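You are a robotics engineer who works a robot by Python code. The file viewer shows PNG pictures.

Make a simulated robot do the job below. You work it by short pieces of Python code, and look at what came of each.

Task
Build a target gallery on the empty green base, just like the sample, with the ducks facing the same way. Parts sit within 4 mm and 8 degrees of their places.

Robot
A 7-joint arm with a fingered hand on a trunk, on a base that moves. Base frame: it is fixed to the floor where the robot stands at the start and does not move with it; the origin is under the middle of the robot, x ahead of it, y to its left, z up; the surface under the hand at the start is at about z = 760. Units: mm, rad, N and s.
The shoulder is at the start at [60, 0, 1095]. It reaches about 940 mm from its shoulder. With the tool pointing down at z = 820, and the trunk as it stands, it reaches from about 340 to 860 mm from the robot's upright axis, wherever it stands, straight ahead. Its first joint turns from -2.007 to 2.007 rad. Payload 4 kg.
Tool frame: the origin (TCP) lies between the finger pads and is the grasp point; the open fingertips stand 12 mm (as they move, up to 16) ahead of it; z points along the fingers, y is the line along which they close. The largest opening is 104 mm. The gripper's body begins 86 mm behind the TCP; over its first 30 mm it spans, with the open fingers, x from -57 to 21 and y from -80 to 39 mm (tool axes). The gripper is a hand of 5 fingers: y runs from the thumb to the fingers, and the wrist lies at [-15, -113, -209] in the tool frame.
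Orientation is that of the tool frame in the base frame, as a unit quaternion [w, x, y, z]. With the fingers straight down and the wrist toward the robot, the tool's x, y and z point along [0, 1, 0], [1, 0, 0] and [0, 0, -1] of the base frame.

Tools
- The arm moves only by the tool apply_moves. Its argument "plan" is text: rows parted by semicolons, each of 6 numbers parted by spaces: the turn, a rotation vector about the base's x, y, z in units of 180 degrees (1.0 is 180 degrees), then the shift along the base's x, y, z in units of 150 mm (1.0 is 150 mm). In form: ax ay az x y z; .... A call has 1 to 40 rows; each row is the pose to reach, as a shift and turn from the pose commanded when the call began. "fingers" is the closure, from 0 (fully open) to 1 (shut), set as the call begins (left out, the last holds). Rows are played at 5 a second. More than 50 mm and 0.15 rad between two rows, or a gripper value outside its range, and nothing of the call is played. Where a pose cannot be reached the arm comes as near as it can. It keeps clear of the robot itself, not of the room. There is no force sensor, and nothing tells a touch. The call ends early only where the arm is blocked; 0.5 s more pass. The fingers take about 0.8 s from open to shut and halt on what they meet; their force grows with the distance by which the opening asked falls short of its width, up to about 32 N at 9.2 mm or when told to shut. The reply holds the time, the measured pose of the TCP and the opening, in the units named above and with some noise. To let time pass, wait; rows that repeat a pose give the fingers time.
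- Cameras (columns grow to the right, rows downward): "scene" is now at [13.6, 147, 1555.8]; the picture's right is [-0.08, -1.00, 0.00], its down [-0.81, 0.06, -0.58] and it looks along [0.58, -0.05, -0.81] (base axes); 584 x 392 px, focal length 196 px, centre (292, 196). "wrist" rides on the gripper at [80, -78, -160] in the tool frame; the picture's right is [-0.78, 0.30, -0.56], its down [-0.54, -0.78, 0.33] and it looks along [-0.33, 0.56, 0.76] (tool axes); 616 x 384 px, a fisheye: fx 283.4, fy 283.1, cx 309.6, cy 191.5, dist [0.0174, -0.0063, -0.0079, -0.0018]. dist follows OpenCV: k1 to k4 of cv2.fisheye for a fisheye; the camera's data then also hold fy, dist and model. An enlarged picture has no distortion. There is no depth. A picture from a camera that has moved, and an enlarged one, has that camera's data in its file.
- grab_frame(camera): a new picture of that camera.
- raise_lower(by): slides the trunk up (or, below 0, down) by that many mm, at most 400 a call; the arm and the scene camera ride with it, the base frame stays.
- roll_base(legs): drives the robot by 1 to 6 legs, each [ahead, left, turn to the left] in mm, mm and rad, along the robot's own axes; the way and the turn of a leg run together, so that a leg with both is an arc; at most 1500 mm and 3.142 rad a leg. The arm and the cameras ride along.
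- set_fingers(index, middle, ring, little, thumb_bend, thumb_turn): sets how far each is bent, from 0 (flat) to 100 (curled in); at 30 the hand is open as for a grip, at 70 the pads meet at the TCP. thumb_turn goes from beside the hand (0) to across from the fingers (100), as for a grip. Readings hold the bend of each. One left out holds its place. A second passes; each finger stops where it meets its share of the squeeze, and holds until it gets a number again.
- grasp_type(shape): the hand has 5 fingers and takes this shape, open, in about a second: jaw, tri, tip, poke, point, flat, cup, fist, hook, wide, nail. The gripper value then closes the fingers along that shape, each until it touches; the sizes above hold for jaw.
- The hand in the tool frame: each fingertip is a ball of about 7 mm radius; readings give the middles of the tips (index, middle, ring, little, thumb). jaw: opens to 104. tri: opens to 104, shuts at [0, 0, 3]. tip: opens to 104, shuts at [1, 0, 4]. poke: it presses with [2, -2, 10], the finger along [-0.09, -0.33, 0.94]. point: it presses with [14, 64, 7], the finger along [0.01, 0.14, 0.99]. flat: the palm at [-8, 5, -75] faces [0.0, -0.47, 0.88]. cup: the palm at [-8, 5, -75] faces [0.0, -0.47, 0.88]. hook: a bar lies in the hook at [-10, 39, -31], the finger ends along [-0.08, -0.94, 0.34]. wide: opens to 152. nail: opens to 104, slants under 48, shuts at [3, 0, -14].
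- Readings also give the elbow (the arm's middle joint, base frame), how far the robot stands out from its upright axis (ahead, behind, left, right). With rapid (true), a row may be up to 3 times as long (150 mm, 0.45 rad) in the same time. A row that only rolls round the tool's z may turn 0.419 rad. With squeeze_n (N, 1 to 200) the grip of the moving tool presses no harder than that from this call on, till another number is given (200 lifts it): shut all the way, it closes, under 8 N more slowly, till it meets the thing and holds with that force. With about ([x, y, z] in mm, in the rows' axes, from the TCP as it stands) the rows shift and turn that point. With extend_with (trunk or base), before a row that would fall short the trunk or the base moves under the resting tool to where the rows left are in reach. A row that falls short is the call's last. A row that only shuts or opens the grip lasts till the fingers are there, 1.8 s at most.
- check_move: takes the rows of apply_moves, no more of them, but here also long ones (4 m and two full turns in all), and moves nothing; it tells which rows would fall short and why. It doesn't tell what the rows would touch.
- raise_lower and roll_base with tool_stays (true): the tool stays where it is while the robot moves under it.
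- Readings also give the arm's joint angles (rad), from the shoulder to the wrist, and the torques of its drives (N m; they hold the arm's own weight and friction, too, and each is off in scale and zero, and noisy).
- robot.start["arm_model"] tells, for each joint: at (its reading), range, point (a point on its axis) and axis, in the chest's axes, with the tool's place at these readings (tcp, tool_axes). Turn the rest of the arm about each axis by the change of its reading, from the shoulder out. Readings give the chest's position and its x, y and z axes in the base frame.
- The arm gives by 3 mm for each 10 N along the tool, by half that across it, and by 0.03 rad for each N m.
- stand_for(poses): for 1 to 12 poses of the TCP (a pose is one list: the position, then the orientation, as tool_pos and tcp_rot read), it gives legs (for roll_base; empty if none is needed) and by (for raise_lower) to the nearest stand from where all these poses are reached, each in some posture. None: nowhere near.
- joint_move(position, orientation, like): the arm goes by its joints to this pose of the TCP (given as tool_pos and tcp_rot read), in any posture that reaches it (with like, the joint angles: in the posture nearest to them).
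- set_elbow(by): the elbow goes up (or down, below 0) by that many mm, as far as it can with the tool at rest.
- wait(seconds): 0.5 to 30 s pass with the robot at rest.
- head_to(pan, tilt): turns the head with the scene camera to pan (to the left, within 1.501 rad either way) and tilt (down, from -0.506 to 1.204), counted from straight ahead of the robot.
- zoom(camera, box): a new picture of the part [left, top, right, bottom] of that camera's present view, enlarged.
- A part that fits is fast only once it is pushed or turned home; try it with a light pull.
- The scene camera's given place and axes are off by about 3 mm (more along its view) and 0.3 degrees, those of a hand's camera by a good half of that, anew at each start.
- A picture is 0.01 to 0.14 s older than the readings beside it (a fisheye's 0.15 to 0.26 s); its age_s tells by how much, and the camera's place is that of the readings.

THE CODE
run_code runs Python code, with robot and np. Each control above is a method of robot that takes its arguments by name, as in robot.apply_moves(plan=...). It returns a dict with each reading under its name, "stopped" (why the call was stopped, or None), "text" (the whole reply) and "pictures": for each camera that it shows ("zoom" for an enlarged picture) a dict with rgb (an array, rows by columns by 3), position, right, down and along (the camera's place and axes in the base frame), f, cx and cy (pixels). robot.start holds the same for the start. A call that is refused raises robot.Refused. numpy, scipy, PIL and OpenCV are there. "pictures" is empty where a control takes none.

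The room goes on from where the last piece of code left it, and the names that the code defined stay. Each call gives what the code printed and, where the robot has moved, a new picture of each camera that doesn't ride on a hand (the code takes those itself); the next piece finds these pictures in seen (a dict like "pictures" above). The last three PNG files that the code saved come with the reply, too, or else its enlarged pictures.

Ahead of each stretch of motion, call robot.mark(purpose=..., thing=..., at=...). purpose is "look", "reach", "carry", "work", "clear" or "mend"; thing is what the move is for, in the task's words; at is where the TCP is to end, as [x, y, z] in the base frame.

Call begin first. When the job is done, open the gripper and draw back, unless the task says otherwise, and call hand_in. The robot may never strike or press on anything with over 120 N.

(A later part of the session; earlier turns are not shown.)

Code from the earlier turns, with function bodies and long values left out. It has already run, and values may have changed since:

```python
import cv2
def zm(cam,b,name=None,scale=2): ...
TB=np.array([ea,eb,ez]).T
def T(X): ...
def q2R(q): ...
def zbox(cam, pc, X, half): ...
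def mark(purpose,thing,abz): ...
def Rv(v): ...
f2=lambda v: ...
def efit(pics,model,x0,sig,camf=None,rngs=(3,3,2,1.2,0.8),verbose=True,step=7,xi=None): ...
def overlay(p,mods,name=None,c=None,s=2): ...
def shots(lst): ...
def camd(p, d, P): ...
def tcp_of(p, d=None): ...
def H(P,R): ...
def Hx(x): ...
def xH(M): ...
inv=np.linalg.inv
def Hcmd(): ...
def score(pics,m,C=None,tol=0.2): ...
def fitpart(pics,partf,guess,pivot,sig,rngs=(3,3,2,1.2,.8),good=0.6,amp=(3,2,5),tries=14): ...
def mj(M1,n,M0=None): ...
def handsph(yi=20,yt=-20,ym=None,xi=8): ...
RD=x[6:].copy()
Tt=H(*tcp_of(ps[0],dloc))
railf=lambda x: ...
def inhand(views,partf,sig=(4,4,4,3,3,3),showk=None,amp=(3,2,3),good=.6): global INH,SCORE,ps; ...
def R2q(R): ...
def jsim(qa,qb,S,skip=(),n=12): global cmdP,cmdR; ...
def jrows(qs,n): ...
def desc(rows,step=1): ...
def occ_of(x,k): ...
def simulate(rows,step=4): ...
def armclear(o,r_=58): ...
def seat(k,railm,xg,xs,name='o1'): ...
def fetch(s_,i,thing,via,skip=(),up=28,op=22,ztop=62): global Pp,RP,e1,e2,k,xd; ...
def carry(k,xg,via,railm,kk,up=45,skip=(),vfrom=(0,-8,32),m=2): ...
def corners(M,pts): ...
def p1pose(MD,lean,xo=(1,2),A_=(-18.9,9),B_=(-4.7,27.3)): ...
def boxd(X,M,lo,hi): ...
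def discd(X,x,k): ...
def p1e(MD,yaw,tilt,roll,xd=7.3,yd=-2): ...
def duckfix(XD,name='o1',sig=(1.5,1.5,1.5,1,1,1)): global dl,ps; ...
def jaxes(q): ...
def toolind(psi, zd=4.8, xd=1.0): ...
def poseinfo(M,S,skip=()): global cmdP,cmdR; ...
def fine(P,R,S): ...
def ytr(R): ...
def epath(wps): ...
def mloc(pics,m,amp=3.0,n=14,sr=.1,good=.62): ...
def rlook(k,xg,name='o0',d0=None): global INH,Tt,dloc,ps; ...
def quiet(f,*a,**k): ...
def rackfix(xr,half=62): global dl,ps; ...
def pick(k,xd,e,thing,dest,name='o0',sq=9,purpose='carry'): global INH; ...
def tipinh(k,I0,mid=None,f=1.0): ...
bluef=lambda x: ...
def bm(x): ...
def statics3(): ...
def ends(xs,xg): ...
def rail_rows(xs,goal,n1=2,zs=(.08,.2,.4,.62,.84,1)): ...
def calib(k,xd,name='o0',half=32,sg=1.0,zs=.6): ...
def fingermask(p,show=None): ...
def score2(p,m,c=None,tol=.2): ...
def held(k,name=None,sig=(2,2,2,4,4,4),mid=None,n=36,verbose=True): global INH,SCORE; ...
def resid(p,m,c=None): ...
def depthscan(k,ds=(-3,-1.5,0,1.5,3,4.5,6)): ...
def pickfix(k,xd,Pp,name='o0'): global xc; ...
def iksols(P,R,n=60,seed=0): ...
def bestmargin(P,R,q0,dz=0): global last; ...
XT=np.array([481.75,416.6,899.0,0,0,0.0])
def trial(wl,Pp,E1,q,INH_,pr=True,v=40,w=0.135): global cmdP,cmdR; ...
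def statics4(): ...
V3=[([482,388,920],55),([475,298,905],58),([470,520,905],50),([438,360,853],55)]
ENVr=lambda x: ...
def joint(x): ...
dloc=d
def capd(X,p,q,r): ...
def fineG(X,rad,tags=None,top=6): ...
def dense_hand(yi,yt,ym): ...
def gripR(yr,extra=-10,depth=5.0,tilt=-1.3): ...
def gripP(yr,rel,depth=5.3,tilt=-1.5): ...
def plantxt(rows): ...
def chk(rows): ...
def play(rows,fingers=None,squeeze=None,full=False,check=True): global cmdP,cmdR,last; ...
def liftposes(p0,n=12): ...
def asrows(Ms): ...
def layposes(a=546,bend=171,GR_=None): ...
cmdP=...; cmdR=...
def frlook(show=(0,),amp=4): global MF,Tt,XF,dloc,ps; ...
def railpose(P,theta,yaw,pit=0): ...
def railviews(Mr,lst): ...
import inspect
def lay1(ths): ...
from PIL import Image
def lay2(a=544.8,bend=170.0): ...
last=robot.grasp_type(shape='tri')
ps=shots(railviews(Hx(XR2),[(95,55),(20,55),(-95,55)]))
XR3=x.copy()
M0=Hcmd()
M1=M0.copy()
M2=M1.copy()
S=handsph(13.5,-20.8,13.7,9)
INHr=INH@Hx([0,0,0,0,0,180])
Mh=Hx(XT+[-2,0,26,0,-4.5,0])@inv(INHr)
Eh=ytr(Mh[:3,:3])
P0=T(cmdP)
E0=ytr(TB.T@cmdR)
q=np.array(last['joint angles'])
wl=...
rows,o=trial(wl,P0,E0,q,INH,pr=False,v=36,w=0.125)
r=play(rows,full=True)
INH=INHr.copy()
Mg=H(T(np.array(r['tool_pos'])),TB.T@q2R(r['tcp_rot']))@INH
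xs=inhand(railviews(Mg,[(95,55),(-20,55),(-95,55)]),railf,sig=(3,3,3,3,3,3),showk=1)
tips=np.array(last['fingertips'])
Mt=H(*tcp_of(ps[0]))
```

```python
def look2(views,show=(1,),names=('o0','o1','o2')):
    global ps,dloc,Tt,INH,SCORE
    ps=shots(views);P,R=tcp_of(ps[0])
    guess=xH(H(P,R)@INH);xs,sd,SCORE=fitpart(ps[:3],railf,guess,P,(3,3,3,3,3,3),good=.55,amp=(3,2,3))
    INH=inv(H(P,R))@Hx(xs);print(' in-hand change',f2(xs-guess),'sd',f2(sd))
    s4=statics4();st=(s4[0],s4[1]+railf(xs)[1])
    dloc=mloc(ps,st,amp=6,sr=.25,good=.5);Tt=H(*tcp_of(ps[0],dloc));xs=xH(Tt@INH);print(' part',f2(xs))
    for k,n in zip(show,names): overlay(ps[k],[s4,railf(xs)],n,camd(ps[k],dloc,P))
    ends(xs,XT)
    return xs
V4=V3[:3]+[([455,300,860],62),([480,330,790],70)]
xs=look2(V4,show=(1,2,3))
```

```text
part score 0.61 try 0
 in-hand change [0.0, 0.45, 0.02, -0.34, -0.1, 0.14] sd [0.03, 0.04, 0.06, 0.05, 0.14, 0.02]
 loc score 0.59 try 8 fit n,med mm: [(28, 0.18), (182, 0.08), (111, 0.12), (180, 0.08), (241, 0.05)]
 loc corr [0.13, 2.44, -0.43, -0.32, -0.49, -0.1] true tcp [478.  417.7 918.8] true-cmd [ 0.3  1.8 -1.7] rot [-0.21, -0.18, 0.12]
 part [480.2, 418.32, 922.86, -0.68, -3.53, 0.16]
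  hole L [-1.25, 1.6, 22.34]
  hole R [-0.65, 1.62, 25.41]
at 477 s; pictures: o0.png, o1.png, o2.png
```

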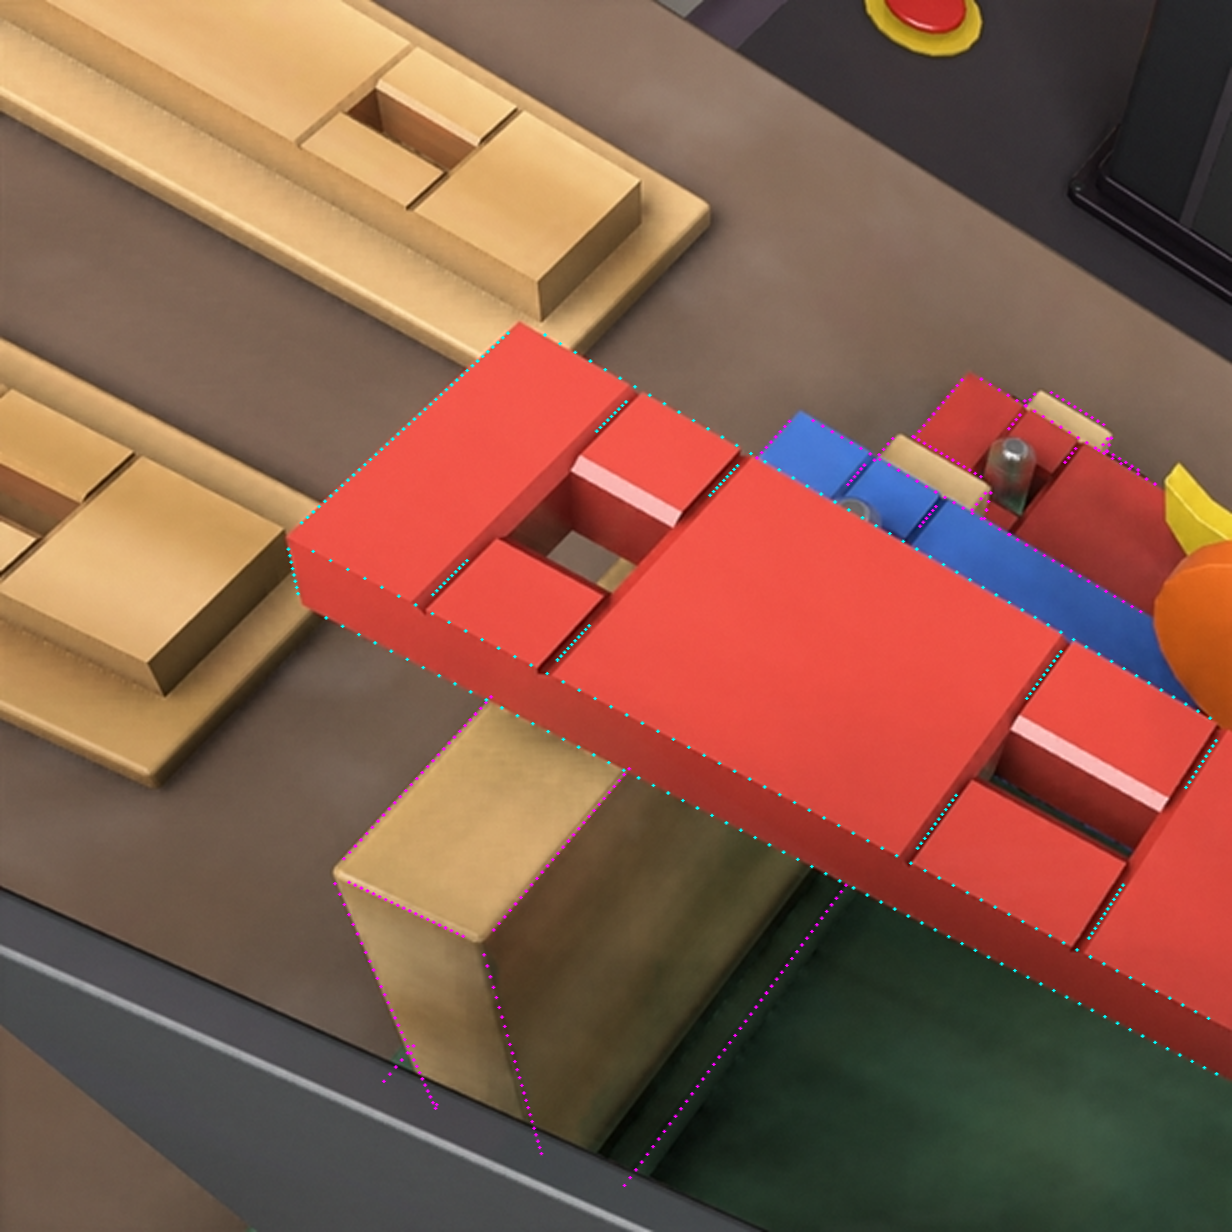

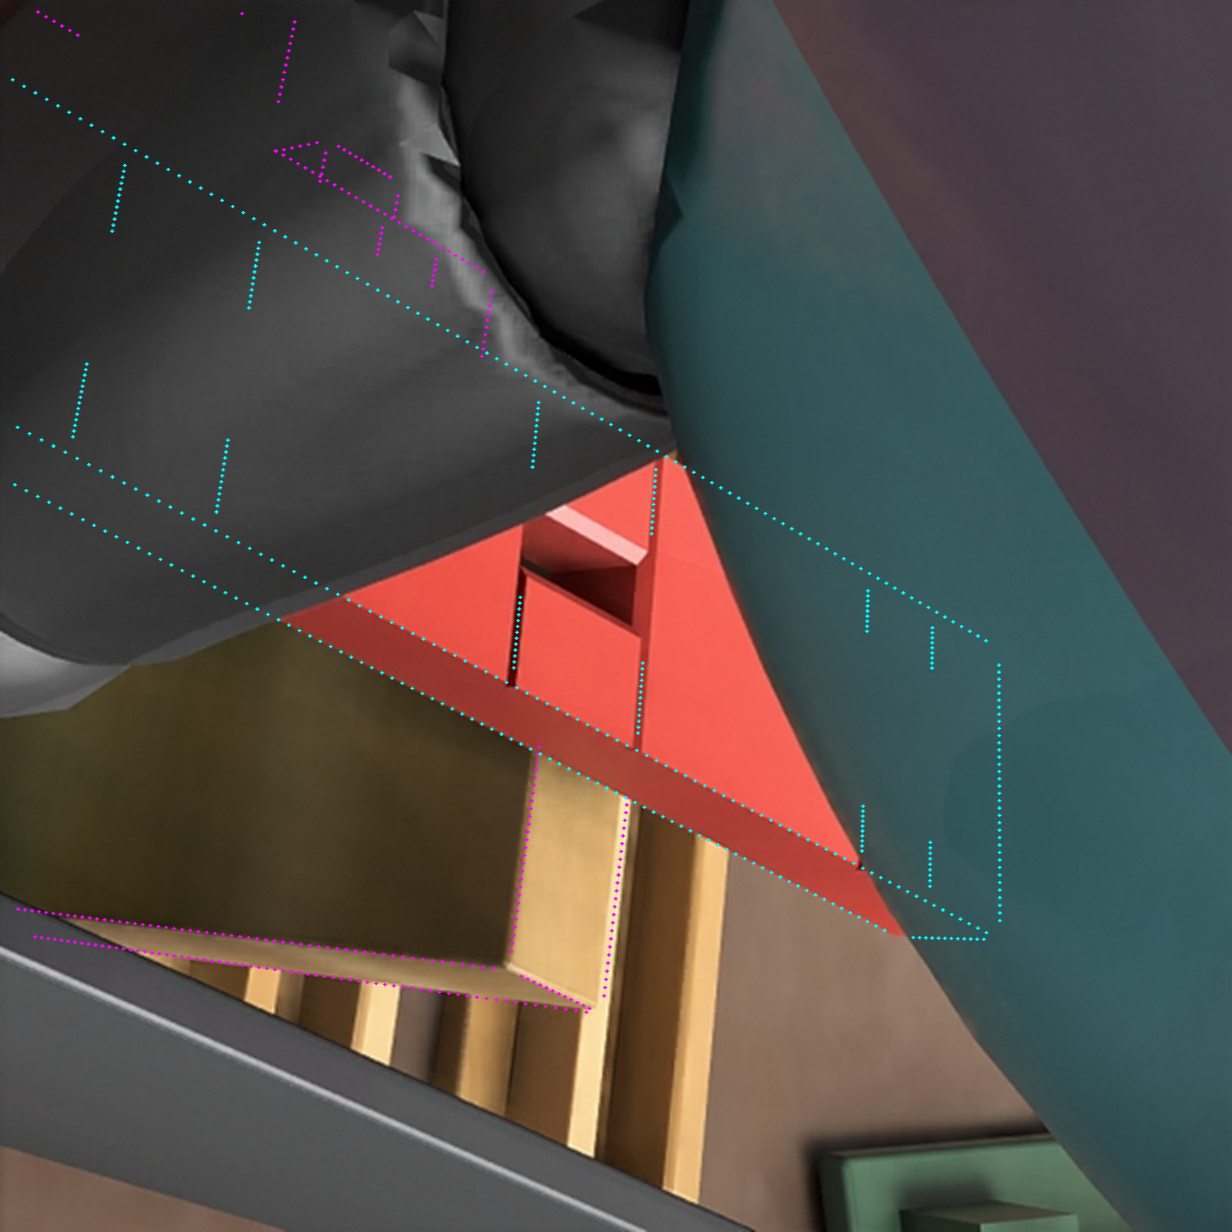

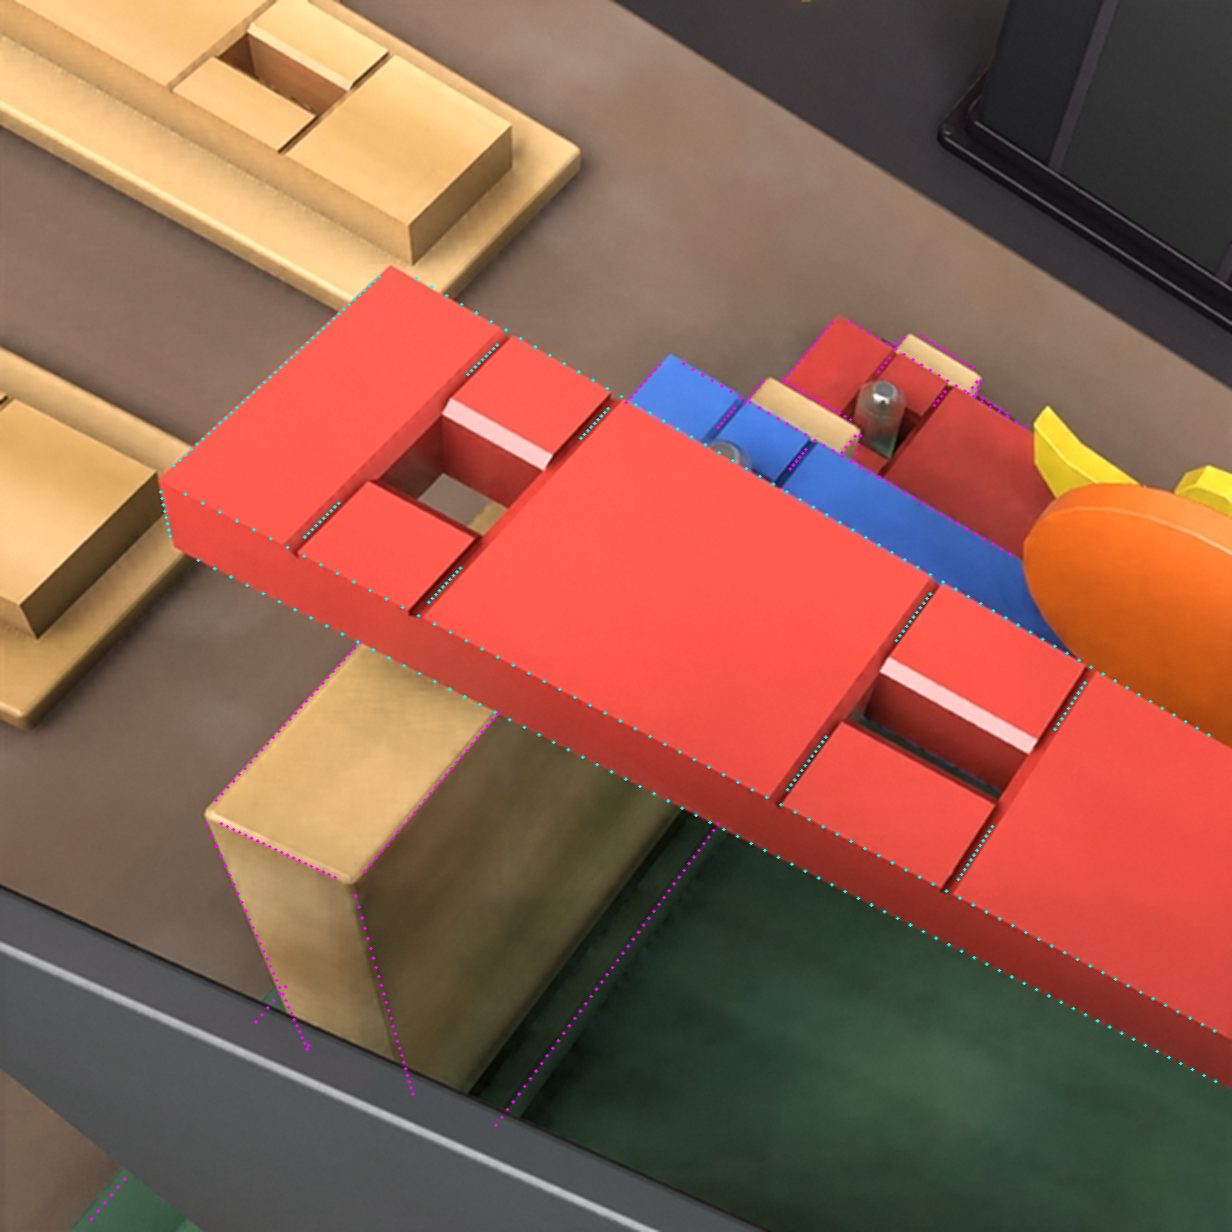

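```python
rows=rail_rows(xs,XT+[-0.4,0,8,0,0,0],zs=(.05,.15,.35,.6,.83,1))
Mh=H(T(rows[-1][0]),TB.T@rows[-1][1]);print(f2(Mh[:3,3]),f2(ytr(Mh[:3,:3])))
mark('carry','top red rail',Mh[:3,3]-[0,0,8])
r=play(rows,full=True)
xs=look2([([482,388,907],55),([475,298,900],58),([470,520,900],50),([455,300,860],62),([480,330,790],70)],show=(1,2))
```

```text
[478.88, 414.22, 904.6] [178.14, 2.21, 1.18]
t 478.3 pos [478.8 413.2 905.9] off [-0.  -1.   1.3] rot off [-0.15, 0.07, -0.27] w 18.4 stopped None
 tips [[9.0, 13.4, 3.2], [-9.2, 13.7, 3.5], [-24.2, -5.5, -65.4], [-37.0, -5.4, -69.7], [0.6, -20.0, 2.6]] bend [65.0, 65.0, 100.0, 100.0, 59.0, 100.0] 
 q [0.14, 1.215, 1.045, 1.141, -0.565, 1.71, -2.306] tq [0.22, -21.23, 5.06, -3.67, 0.57, 0.69, 0.09] elbow [ 355.4  183.2 1217.8]
 part score 0.61 try 0
 in-hand change [-0.34, -0.07, 0.56, 2.05, -1.81, 0.16] sd [0.03, 0.04, 0.06, 0.05, 0.14, 0.02]
 loc score 0.57 try 0 fit n,med mm: [(21, 0.15), (173, 0.1), (118, 0.12), (173, 0.09), (223, 0.07)]
 loc corr [-0.19, 1.91, 1.15, -0.41, -0.37, 0.01] true tcp [479.  415.3 905.9] true-cmd [0.1 1.1 1.3] rot [-0.56, -0.14, -0.17]
 part [480.84, 415.83, 910.56, 1.69, -5.3, -0.11]
  hole L [0.05, -0.54, 15.39]
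  hole R [-0.07, -0.42, 7.82]
at 478 s; pictures: scene, o0.png, o1.png
```

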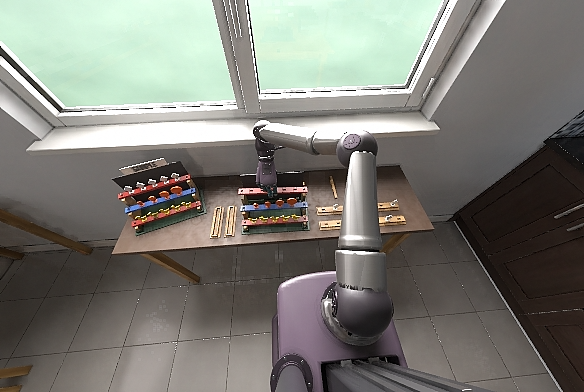

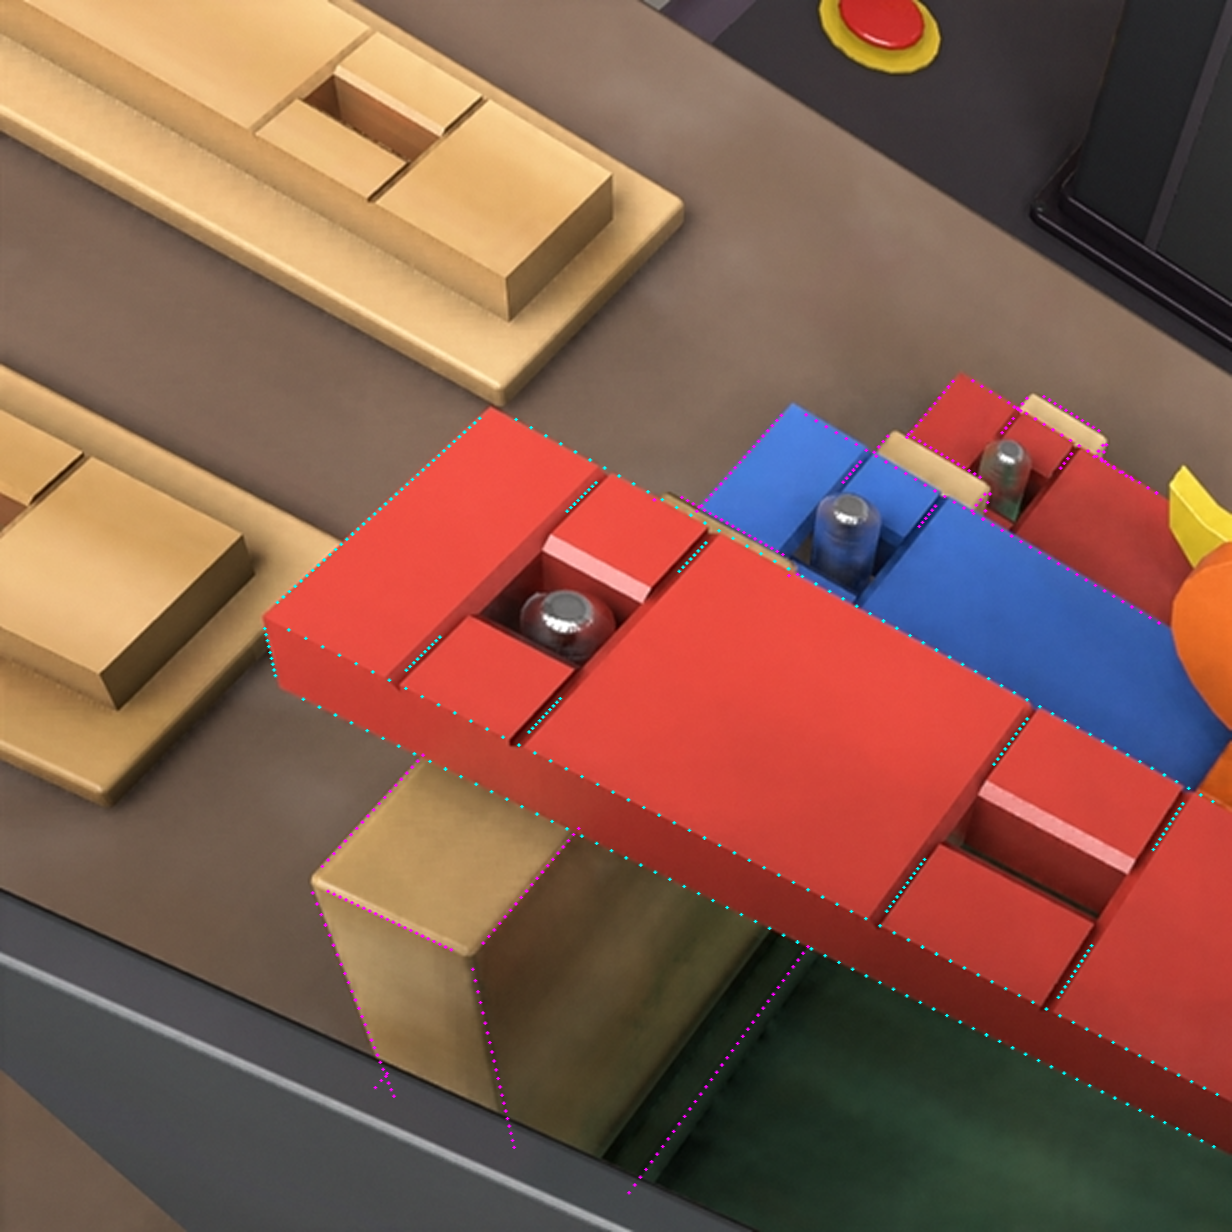

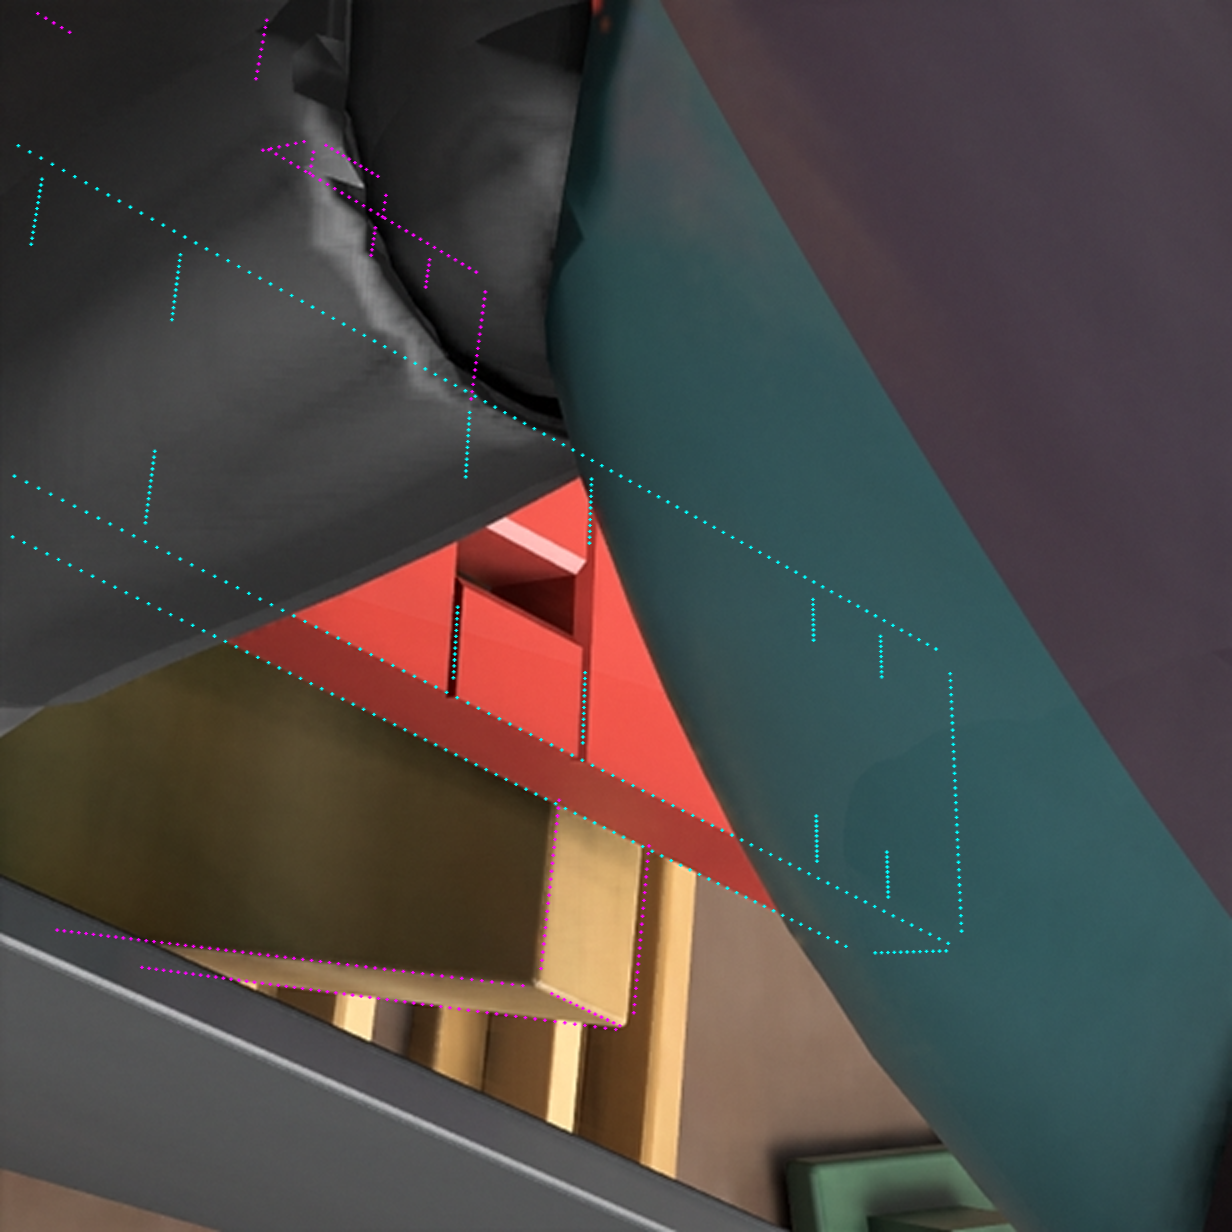

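```python
W=robot.grab_frame(camera='scene')['pictures']['scene']
pL=zm('scene',zbox('scene',W,[481.7,535,900],45))
pR=zm('scene',zbox('scene',W,[481.7,298,900],45))
Image.fromarray(cv2.resize(pL['rgb'],None,fx=2,fy=2,interpolation=cv2.INTER_CUBIC)).save('a.png')
Image.fromarray(cv2.resize(pR['rgb'],None,fx=2,fy=2,interpolation=cv2.INTER_CUBIC)).save('b.png')
pw=shots([([484,535,903],28)])[0]
P,R=tcp_of(ps[0])
def circ(c,r,n=24): 
    t=np.linspace(0,2*np.pi,n+1);return np.c_[c[0]+r*np.cos(t),c[1]+r*np.sin(t),np.full(n+1,c[2])]
overlay(pw,[statics4(),railf(xs)],'c',camd(pw,dloc,P))
print(pL['rgb'].shape,RD)
```

```text
(392, 584, 3) [141.2  12.1   9.8  45.1   7.    3.5 128.2   4.3]
at 478 s; pictures: a.png, b.png, c.png
```

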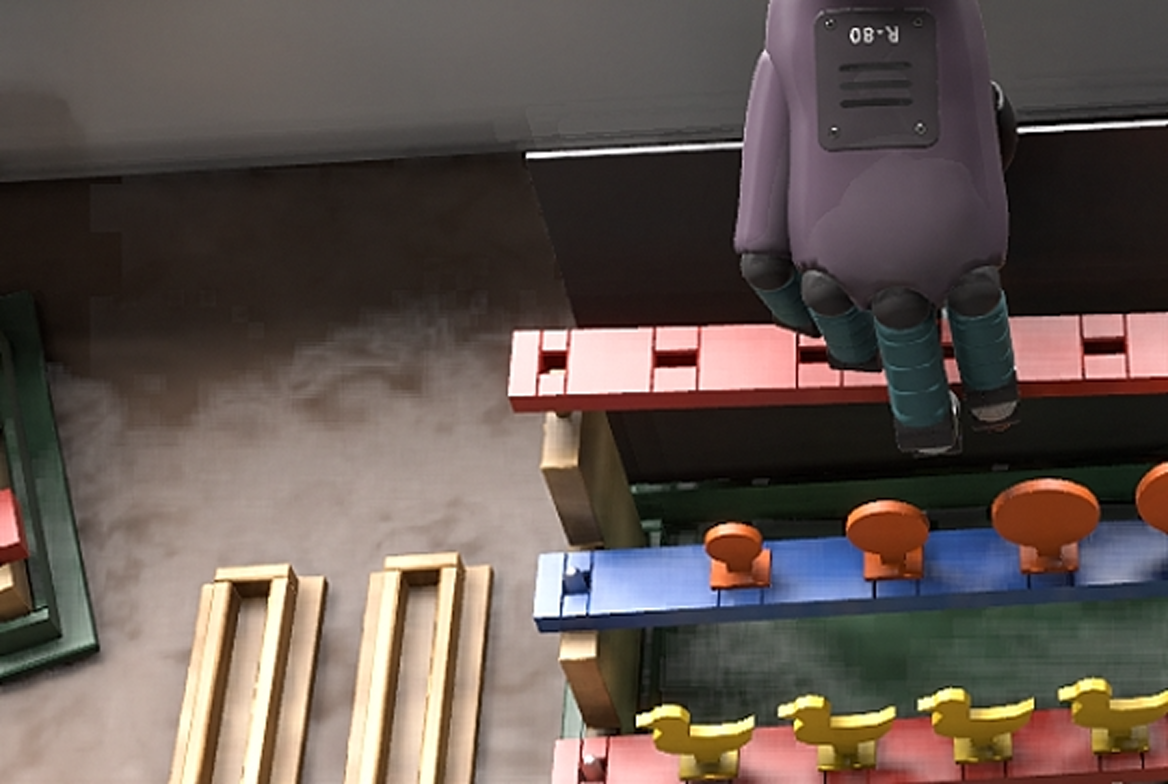

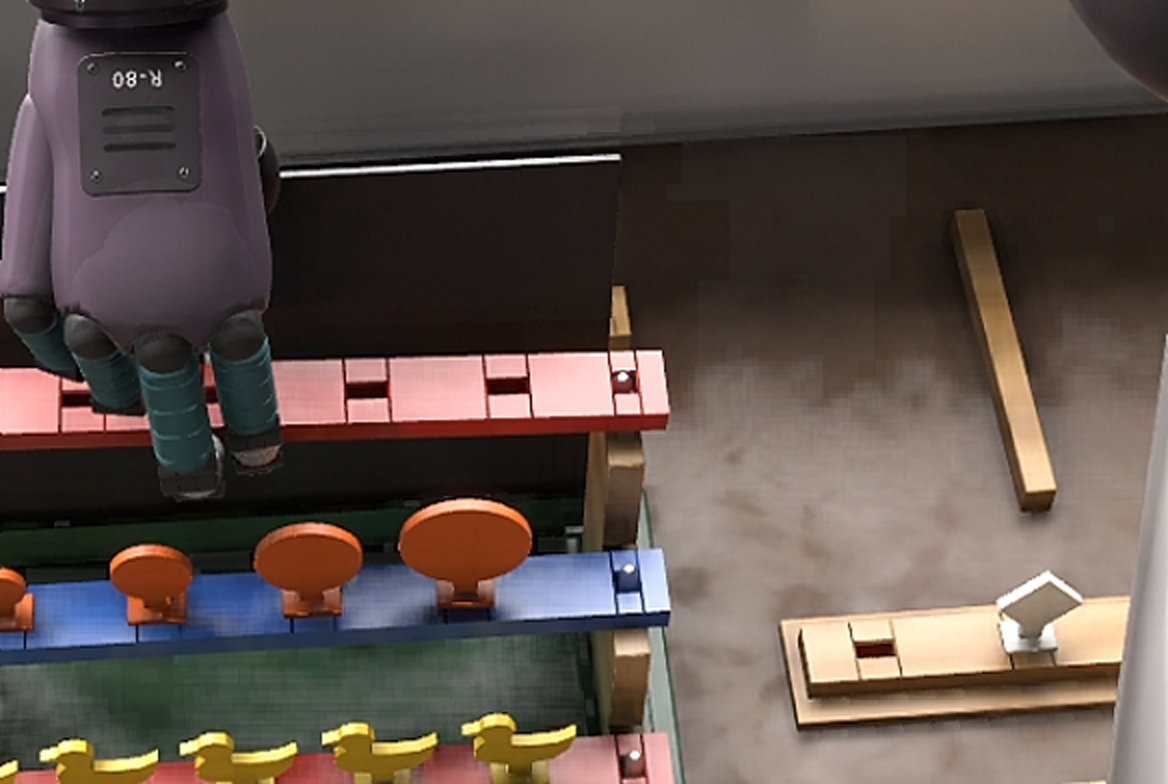

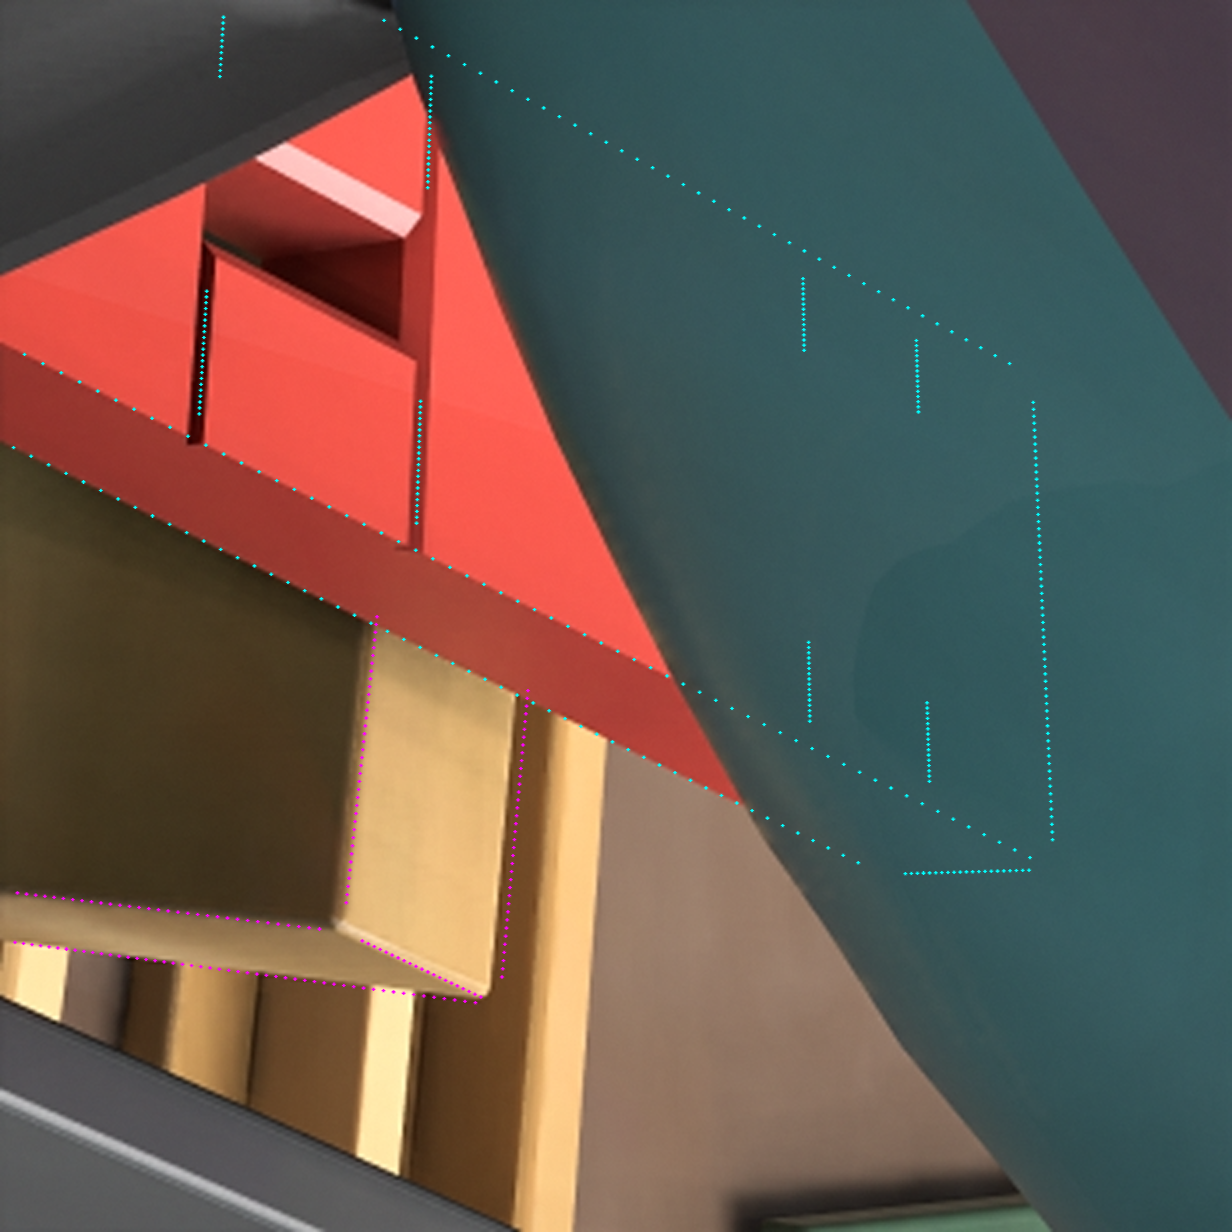

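```python
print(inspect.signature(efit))
s4=statics4();Pv=np.array([460,416,870.])
def sloc(pics,m,Pv,amp=4,n=16):
    rs=np.random.RandomState(2);best=None
    for i in range(n):
        d0=np.r_[rs.uniform(-1,1,3)*amp*(i>0),0,0,0]
        d,sd=efit(pics,lambda x:m,np.zeros(6),[3,3,3,.25,.25,.25],lambda x,k:camd(pics[k],x,Pv),rngs=(3,2,1.5,1.2),xi=d0,verbose=False)
        s=score(pics,m,[camd(p,d,Pv) for p in pics])
        if best is None or s>best[0]: best=(s,d,sd)
    print('scene loc',round(best[0],2),f2(best[1]),f2(best[2]));return best[1]
st=(s4[0],s4[1]+railf(xs)[1])
ds=sloc([pL,pR],st,Pv)
P,R=tcp_of(ps[0])
pics=[pL,pR]+ps[:3]
cams=[camd(p,ds,Pv) for p in (pL,pR)]+[camd(p,dloc,P) for p in ps[:3]]
for sel in ([0,1],[0,1,2,3,4]):
    pp=[pics[i] for i in sel];cc=[cams[i] for i in sel]
    x,sd=efit(pp,railf,xs,(3,3,.3 if len(sel)==2 else 3,.1 if len(sel)==2 else 3,.3,3),lambda x,k:cc[k],rngs=(2.5,2,1.5,1.2))
    print(f2(x),f2(sd));ends(x,XT)
overlay(pL,[s4,railf(xs)],'o0',cams[0],s=3);overlay(pR,[s4,railf(xs)],'o1',cams[1],s=3)
```

```text
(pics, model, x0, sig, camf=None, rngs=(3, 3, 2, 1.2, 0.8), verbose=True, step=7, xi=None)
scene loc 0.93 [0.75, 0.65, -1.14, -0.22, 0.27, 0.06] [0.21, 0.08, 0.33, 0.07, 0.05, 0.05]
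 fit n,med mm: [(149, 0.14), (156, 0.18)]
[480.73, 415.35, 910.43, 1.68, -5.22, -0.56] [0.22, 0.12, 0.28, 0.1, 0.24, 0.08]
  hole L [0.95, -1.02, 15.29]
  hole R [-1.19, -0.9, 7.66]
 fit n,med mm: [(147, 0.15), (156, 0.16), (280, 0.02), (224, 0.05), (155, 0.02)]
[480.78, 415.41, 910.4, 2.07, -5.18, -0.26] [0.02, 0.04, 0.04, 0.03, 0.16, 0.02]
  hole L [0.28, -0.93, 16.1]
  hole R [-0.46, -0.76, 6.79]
at 478 s; pictures: o0.png, o1.png
```

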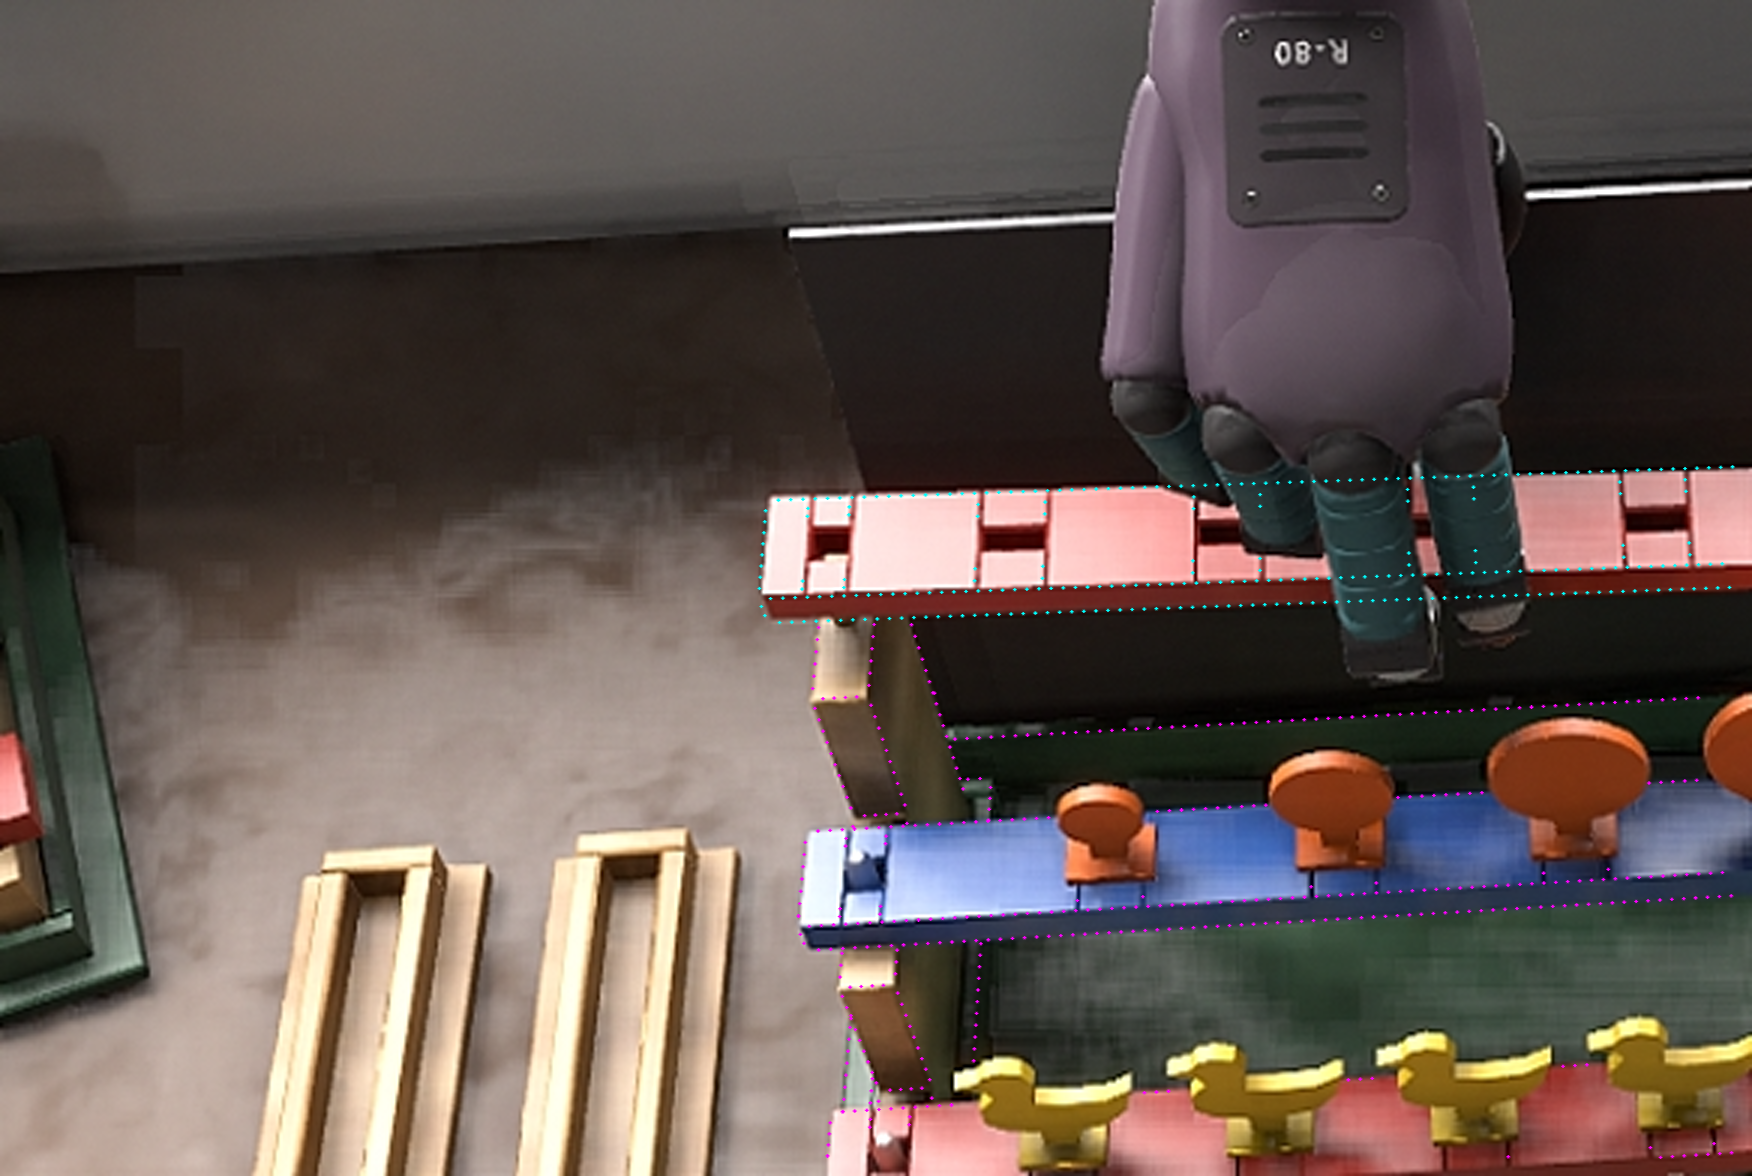

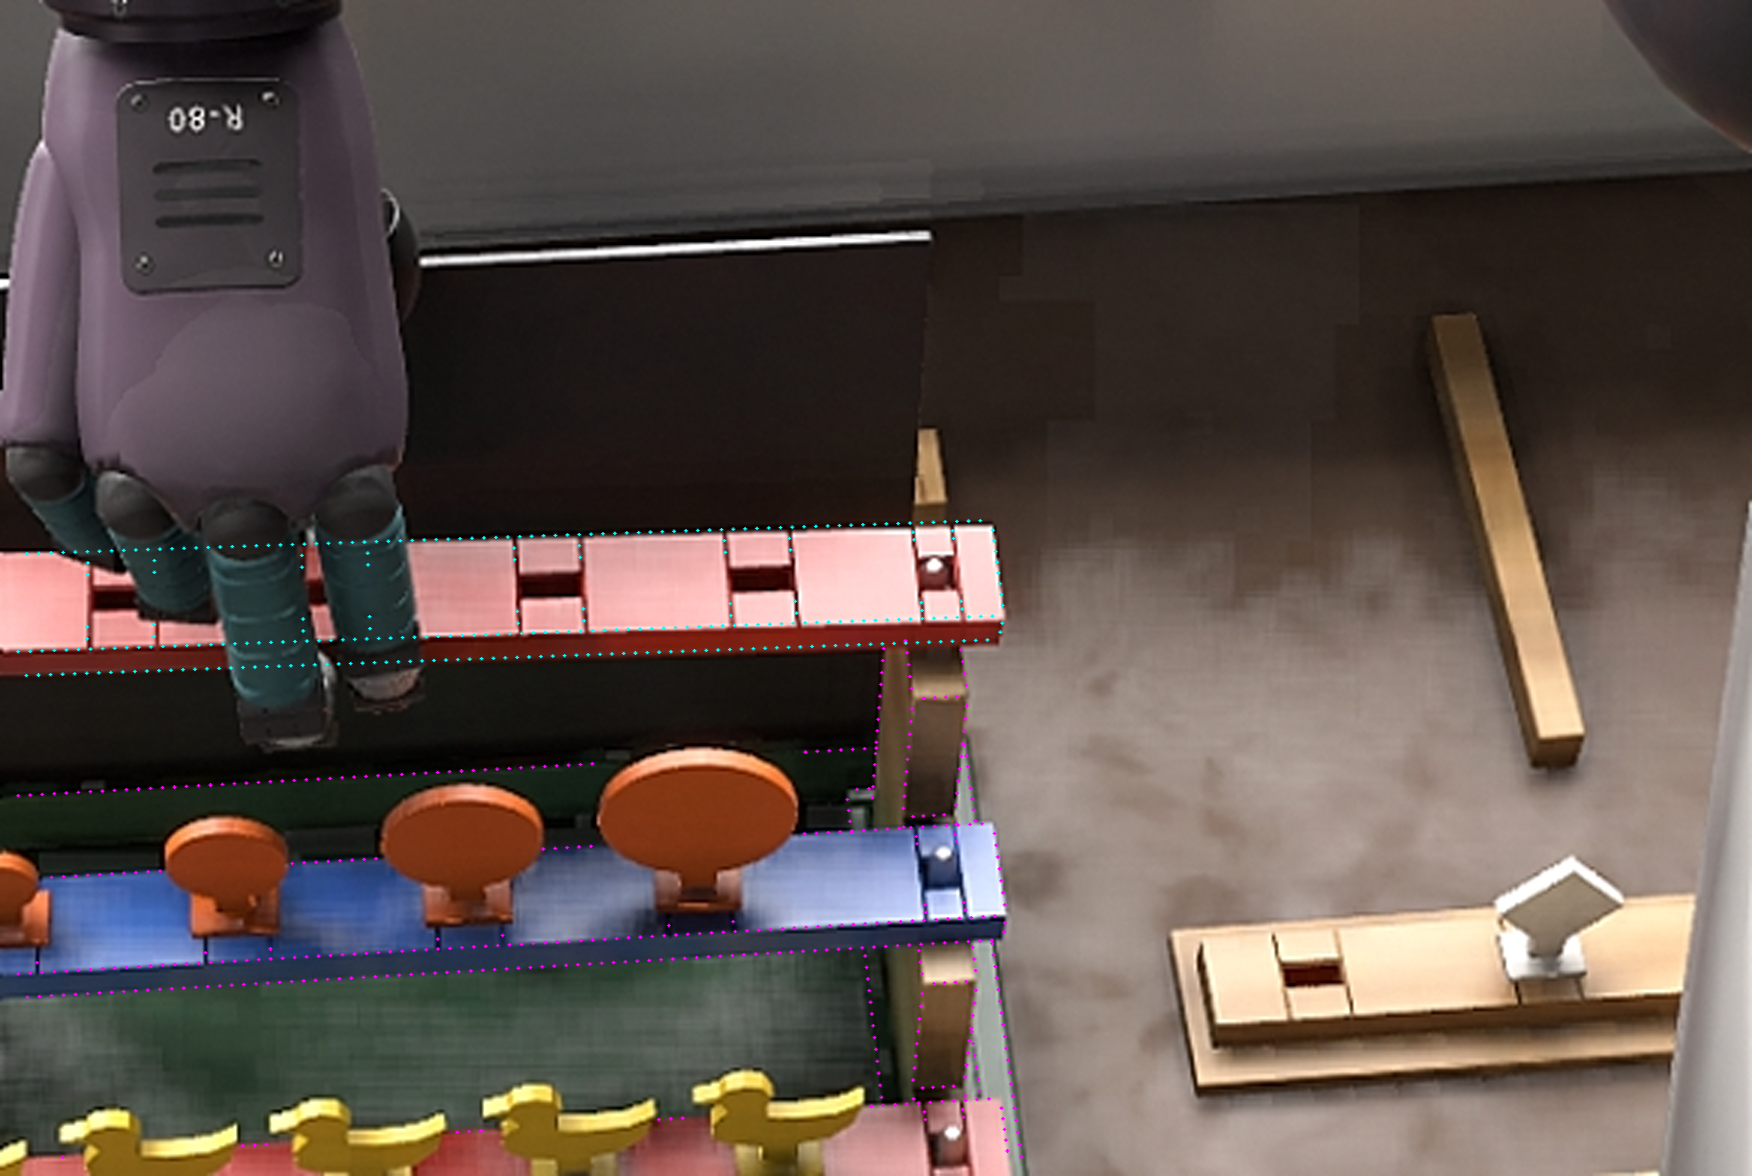

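```python
def about(c,rv,sh): 
    c=np.array(c,float);return H(c+np.array(sh),np.eye(3))@H([0,0,0],Rv(rv))@H(-c,np.eye(3))
M0=Hcmd();cR=[481.7,288.4,900]
Ms=[about(cR,[0,0,.15],[0.1,.8,0])@M0,about(cR,[-.1,0,.3],[0.2,1.6,0])@M0,about(cR,[-.4,0,.3],[0.2,1.7,0])@M0,about(cR,[-.8,0,.3],[0.2,1.7,0])@M0]
mark('work','top red rail',Ms[-1][:3,3])
r=play(asrows(Ms),full=True)
VT=[([482,388,907],55),([475,298,900],58),([470,520,900],50),([455,300,860],62),([480,330,790],70)]
xs=look2(VT,show=(1,))
```

```text
t 479.2 pos [478.1 414.4 903.3] off [-0.3 -1.5  0.5] rot off [0.1, -0.09, -0.16] w 18.4 stopped None
 tips [[9.0, 13.4, 3.2], [-9.2, 13.7, 3.5], [-24.2, -5.5, -65.4], [-37.0, -5.4, -69.7], [0.2, -20.6, 2.5]] bend [65.0, 65.0, 100.0, 100.0, 59.0, 100.0] 
 q [0.133, 1.215, 1.04, 1.143, -0.572, 1.709, -2.304] tq [0.05, -21.74, 5.01, -3.41, 0.7, 0.78, 0.1] elbow [ 356.4  180.7 1218.1]
 part score 0.61 try 0
 in-hand change [-0.07, -0.57, -0.11, 0.34, 0.06, -0.45] sd [0.03, 0.04, 0.06, 0.05, 0.14, 0.02]
 loc score 0.61 try 8 fit n,med mm: [(12, 0.2), (168, 0.1), (106, 0.11), (170, 0.1), (221, 0.05)]
 loc corr [1.61, 1.68, 0.52, 0.34, -0.09, 0.06] true tcp [479.  415.9 903.6] true-cmd [ 0.6 -0.   0.8] rot [0.38, -0.09, -0.04]
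 part [480.81, 415.86, 908.11, 2.19, -5.18, -0.13]
  hole L [0.01, -0.46, 14.06]
  hole R [-0.12, -0.27, 4.25]
at 479 s; pictures: scene, o0.png
```

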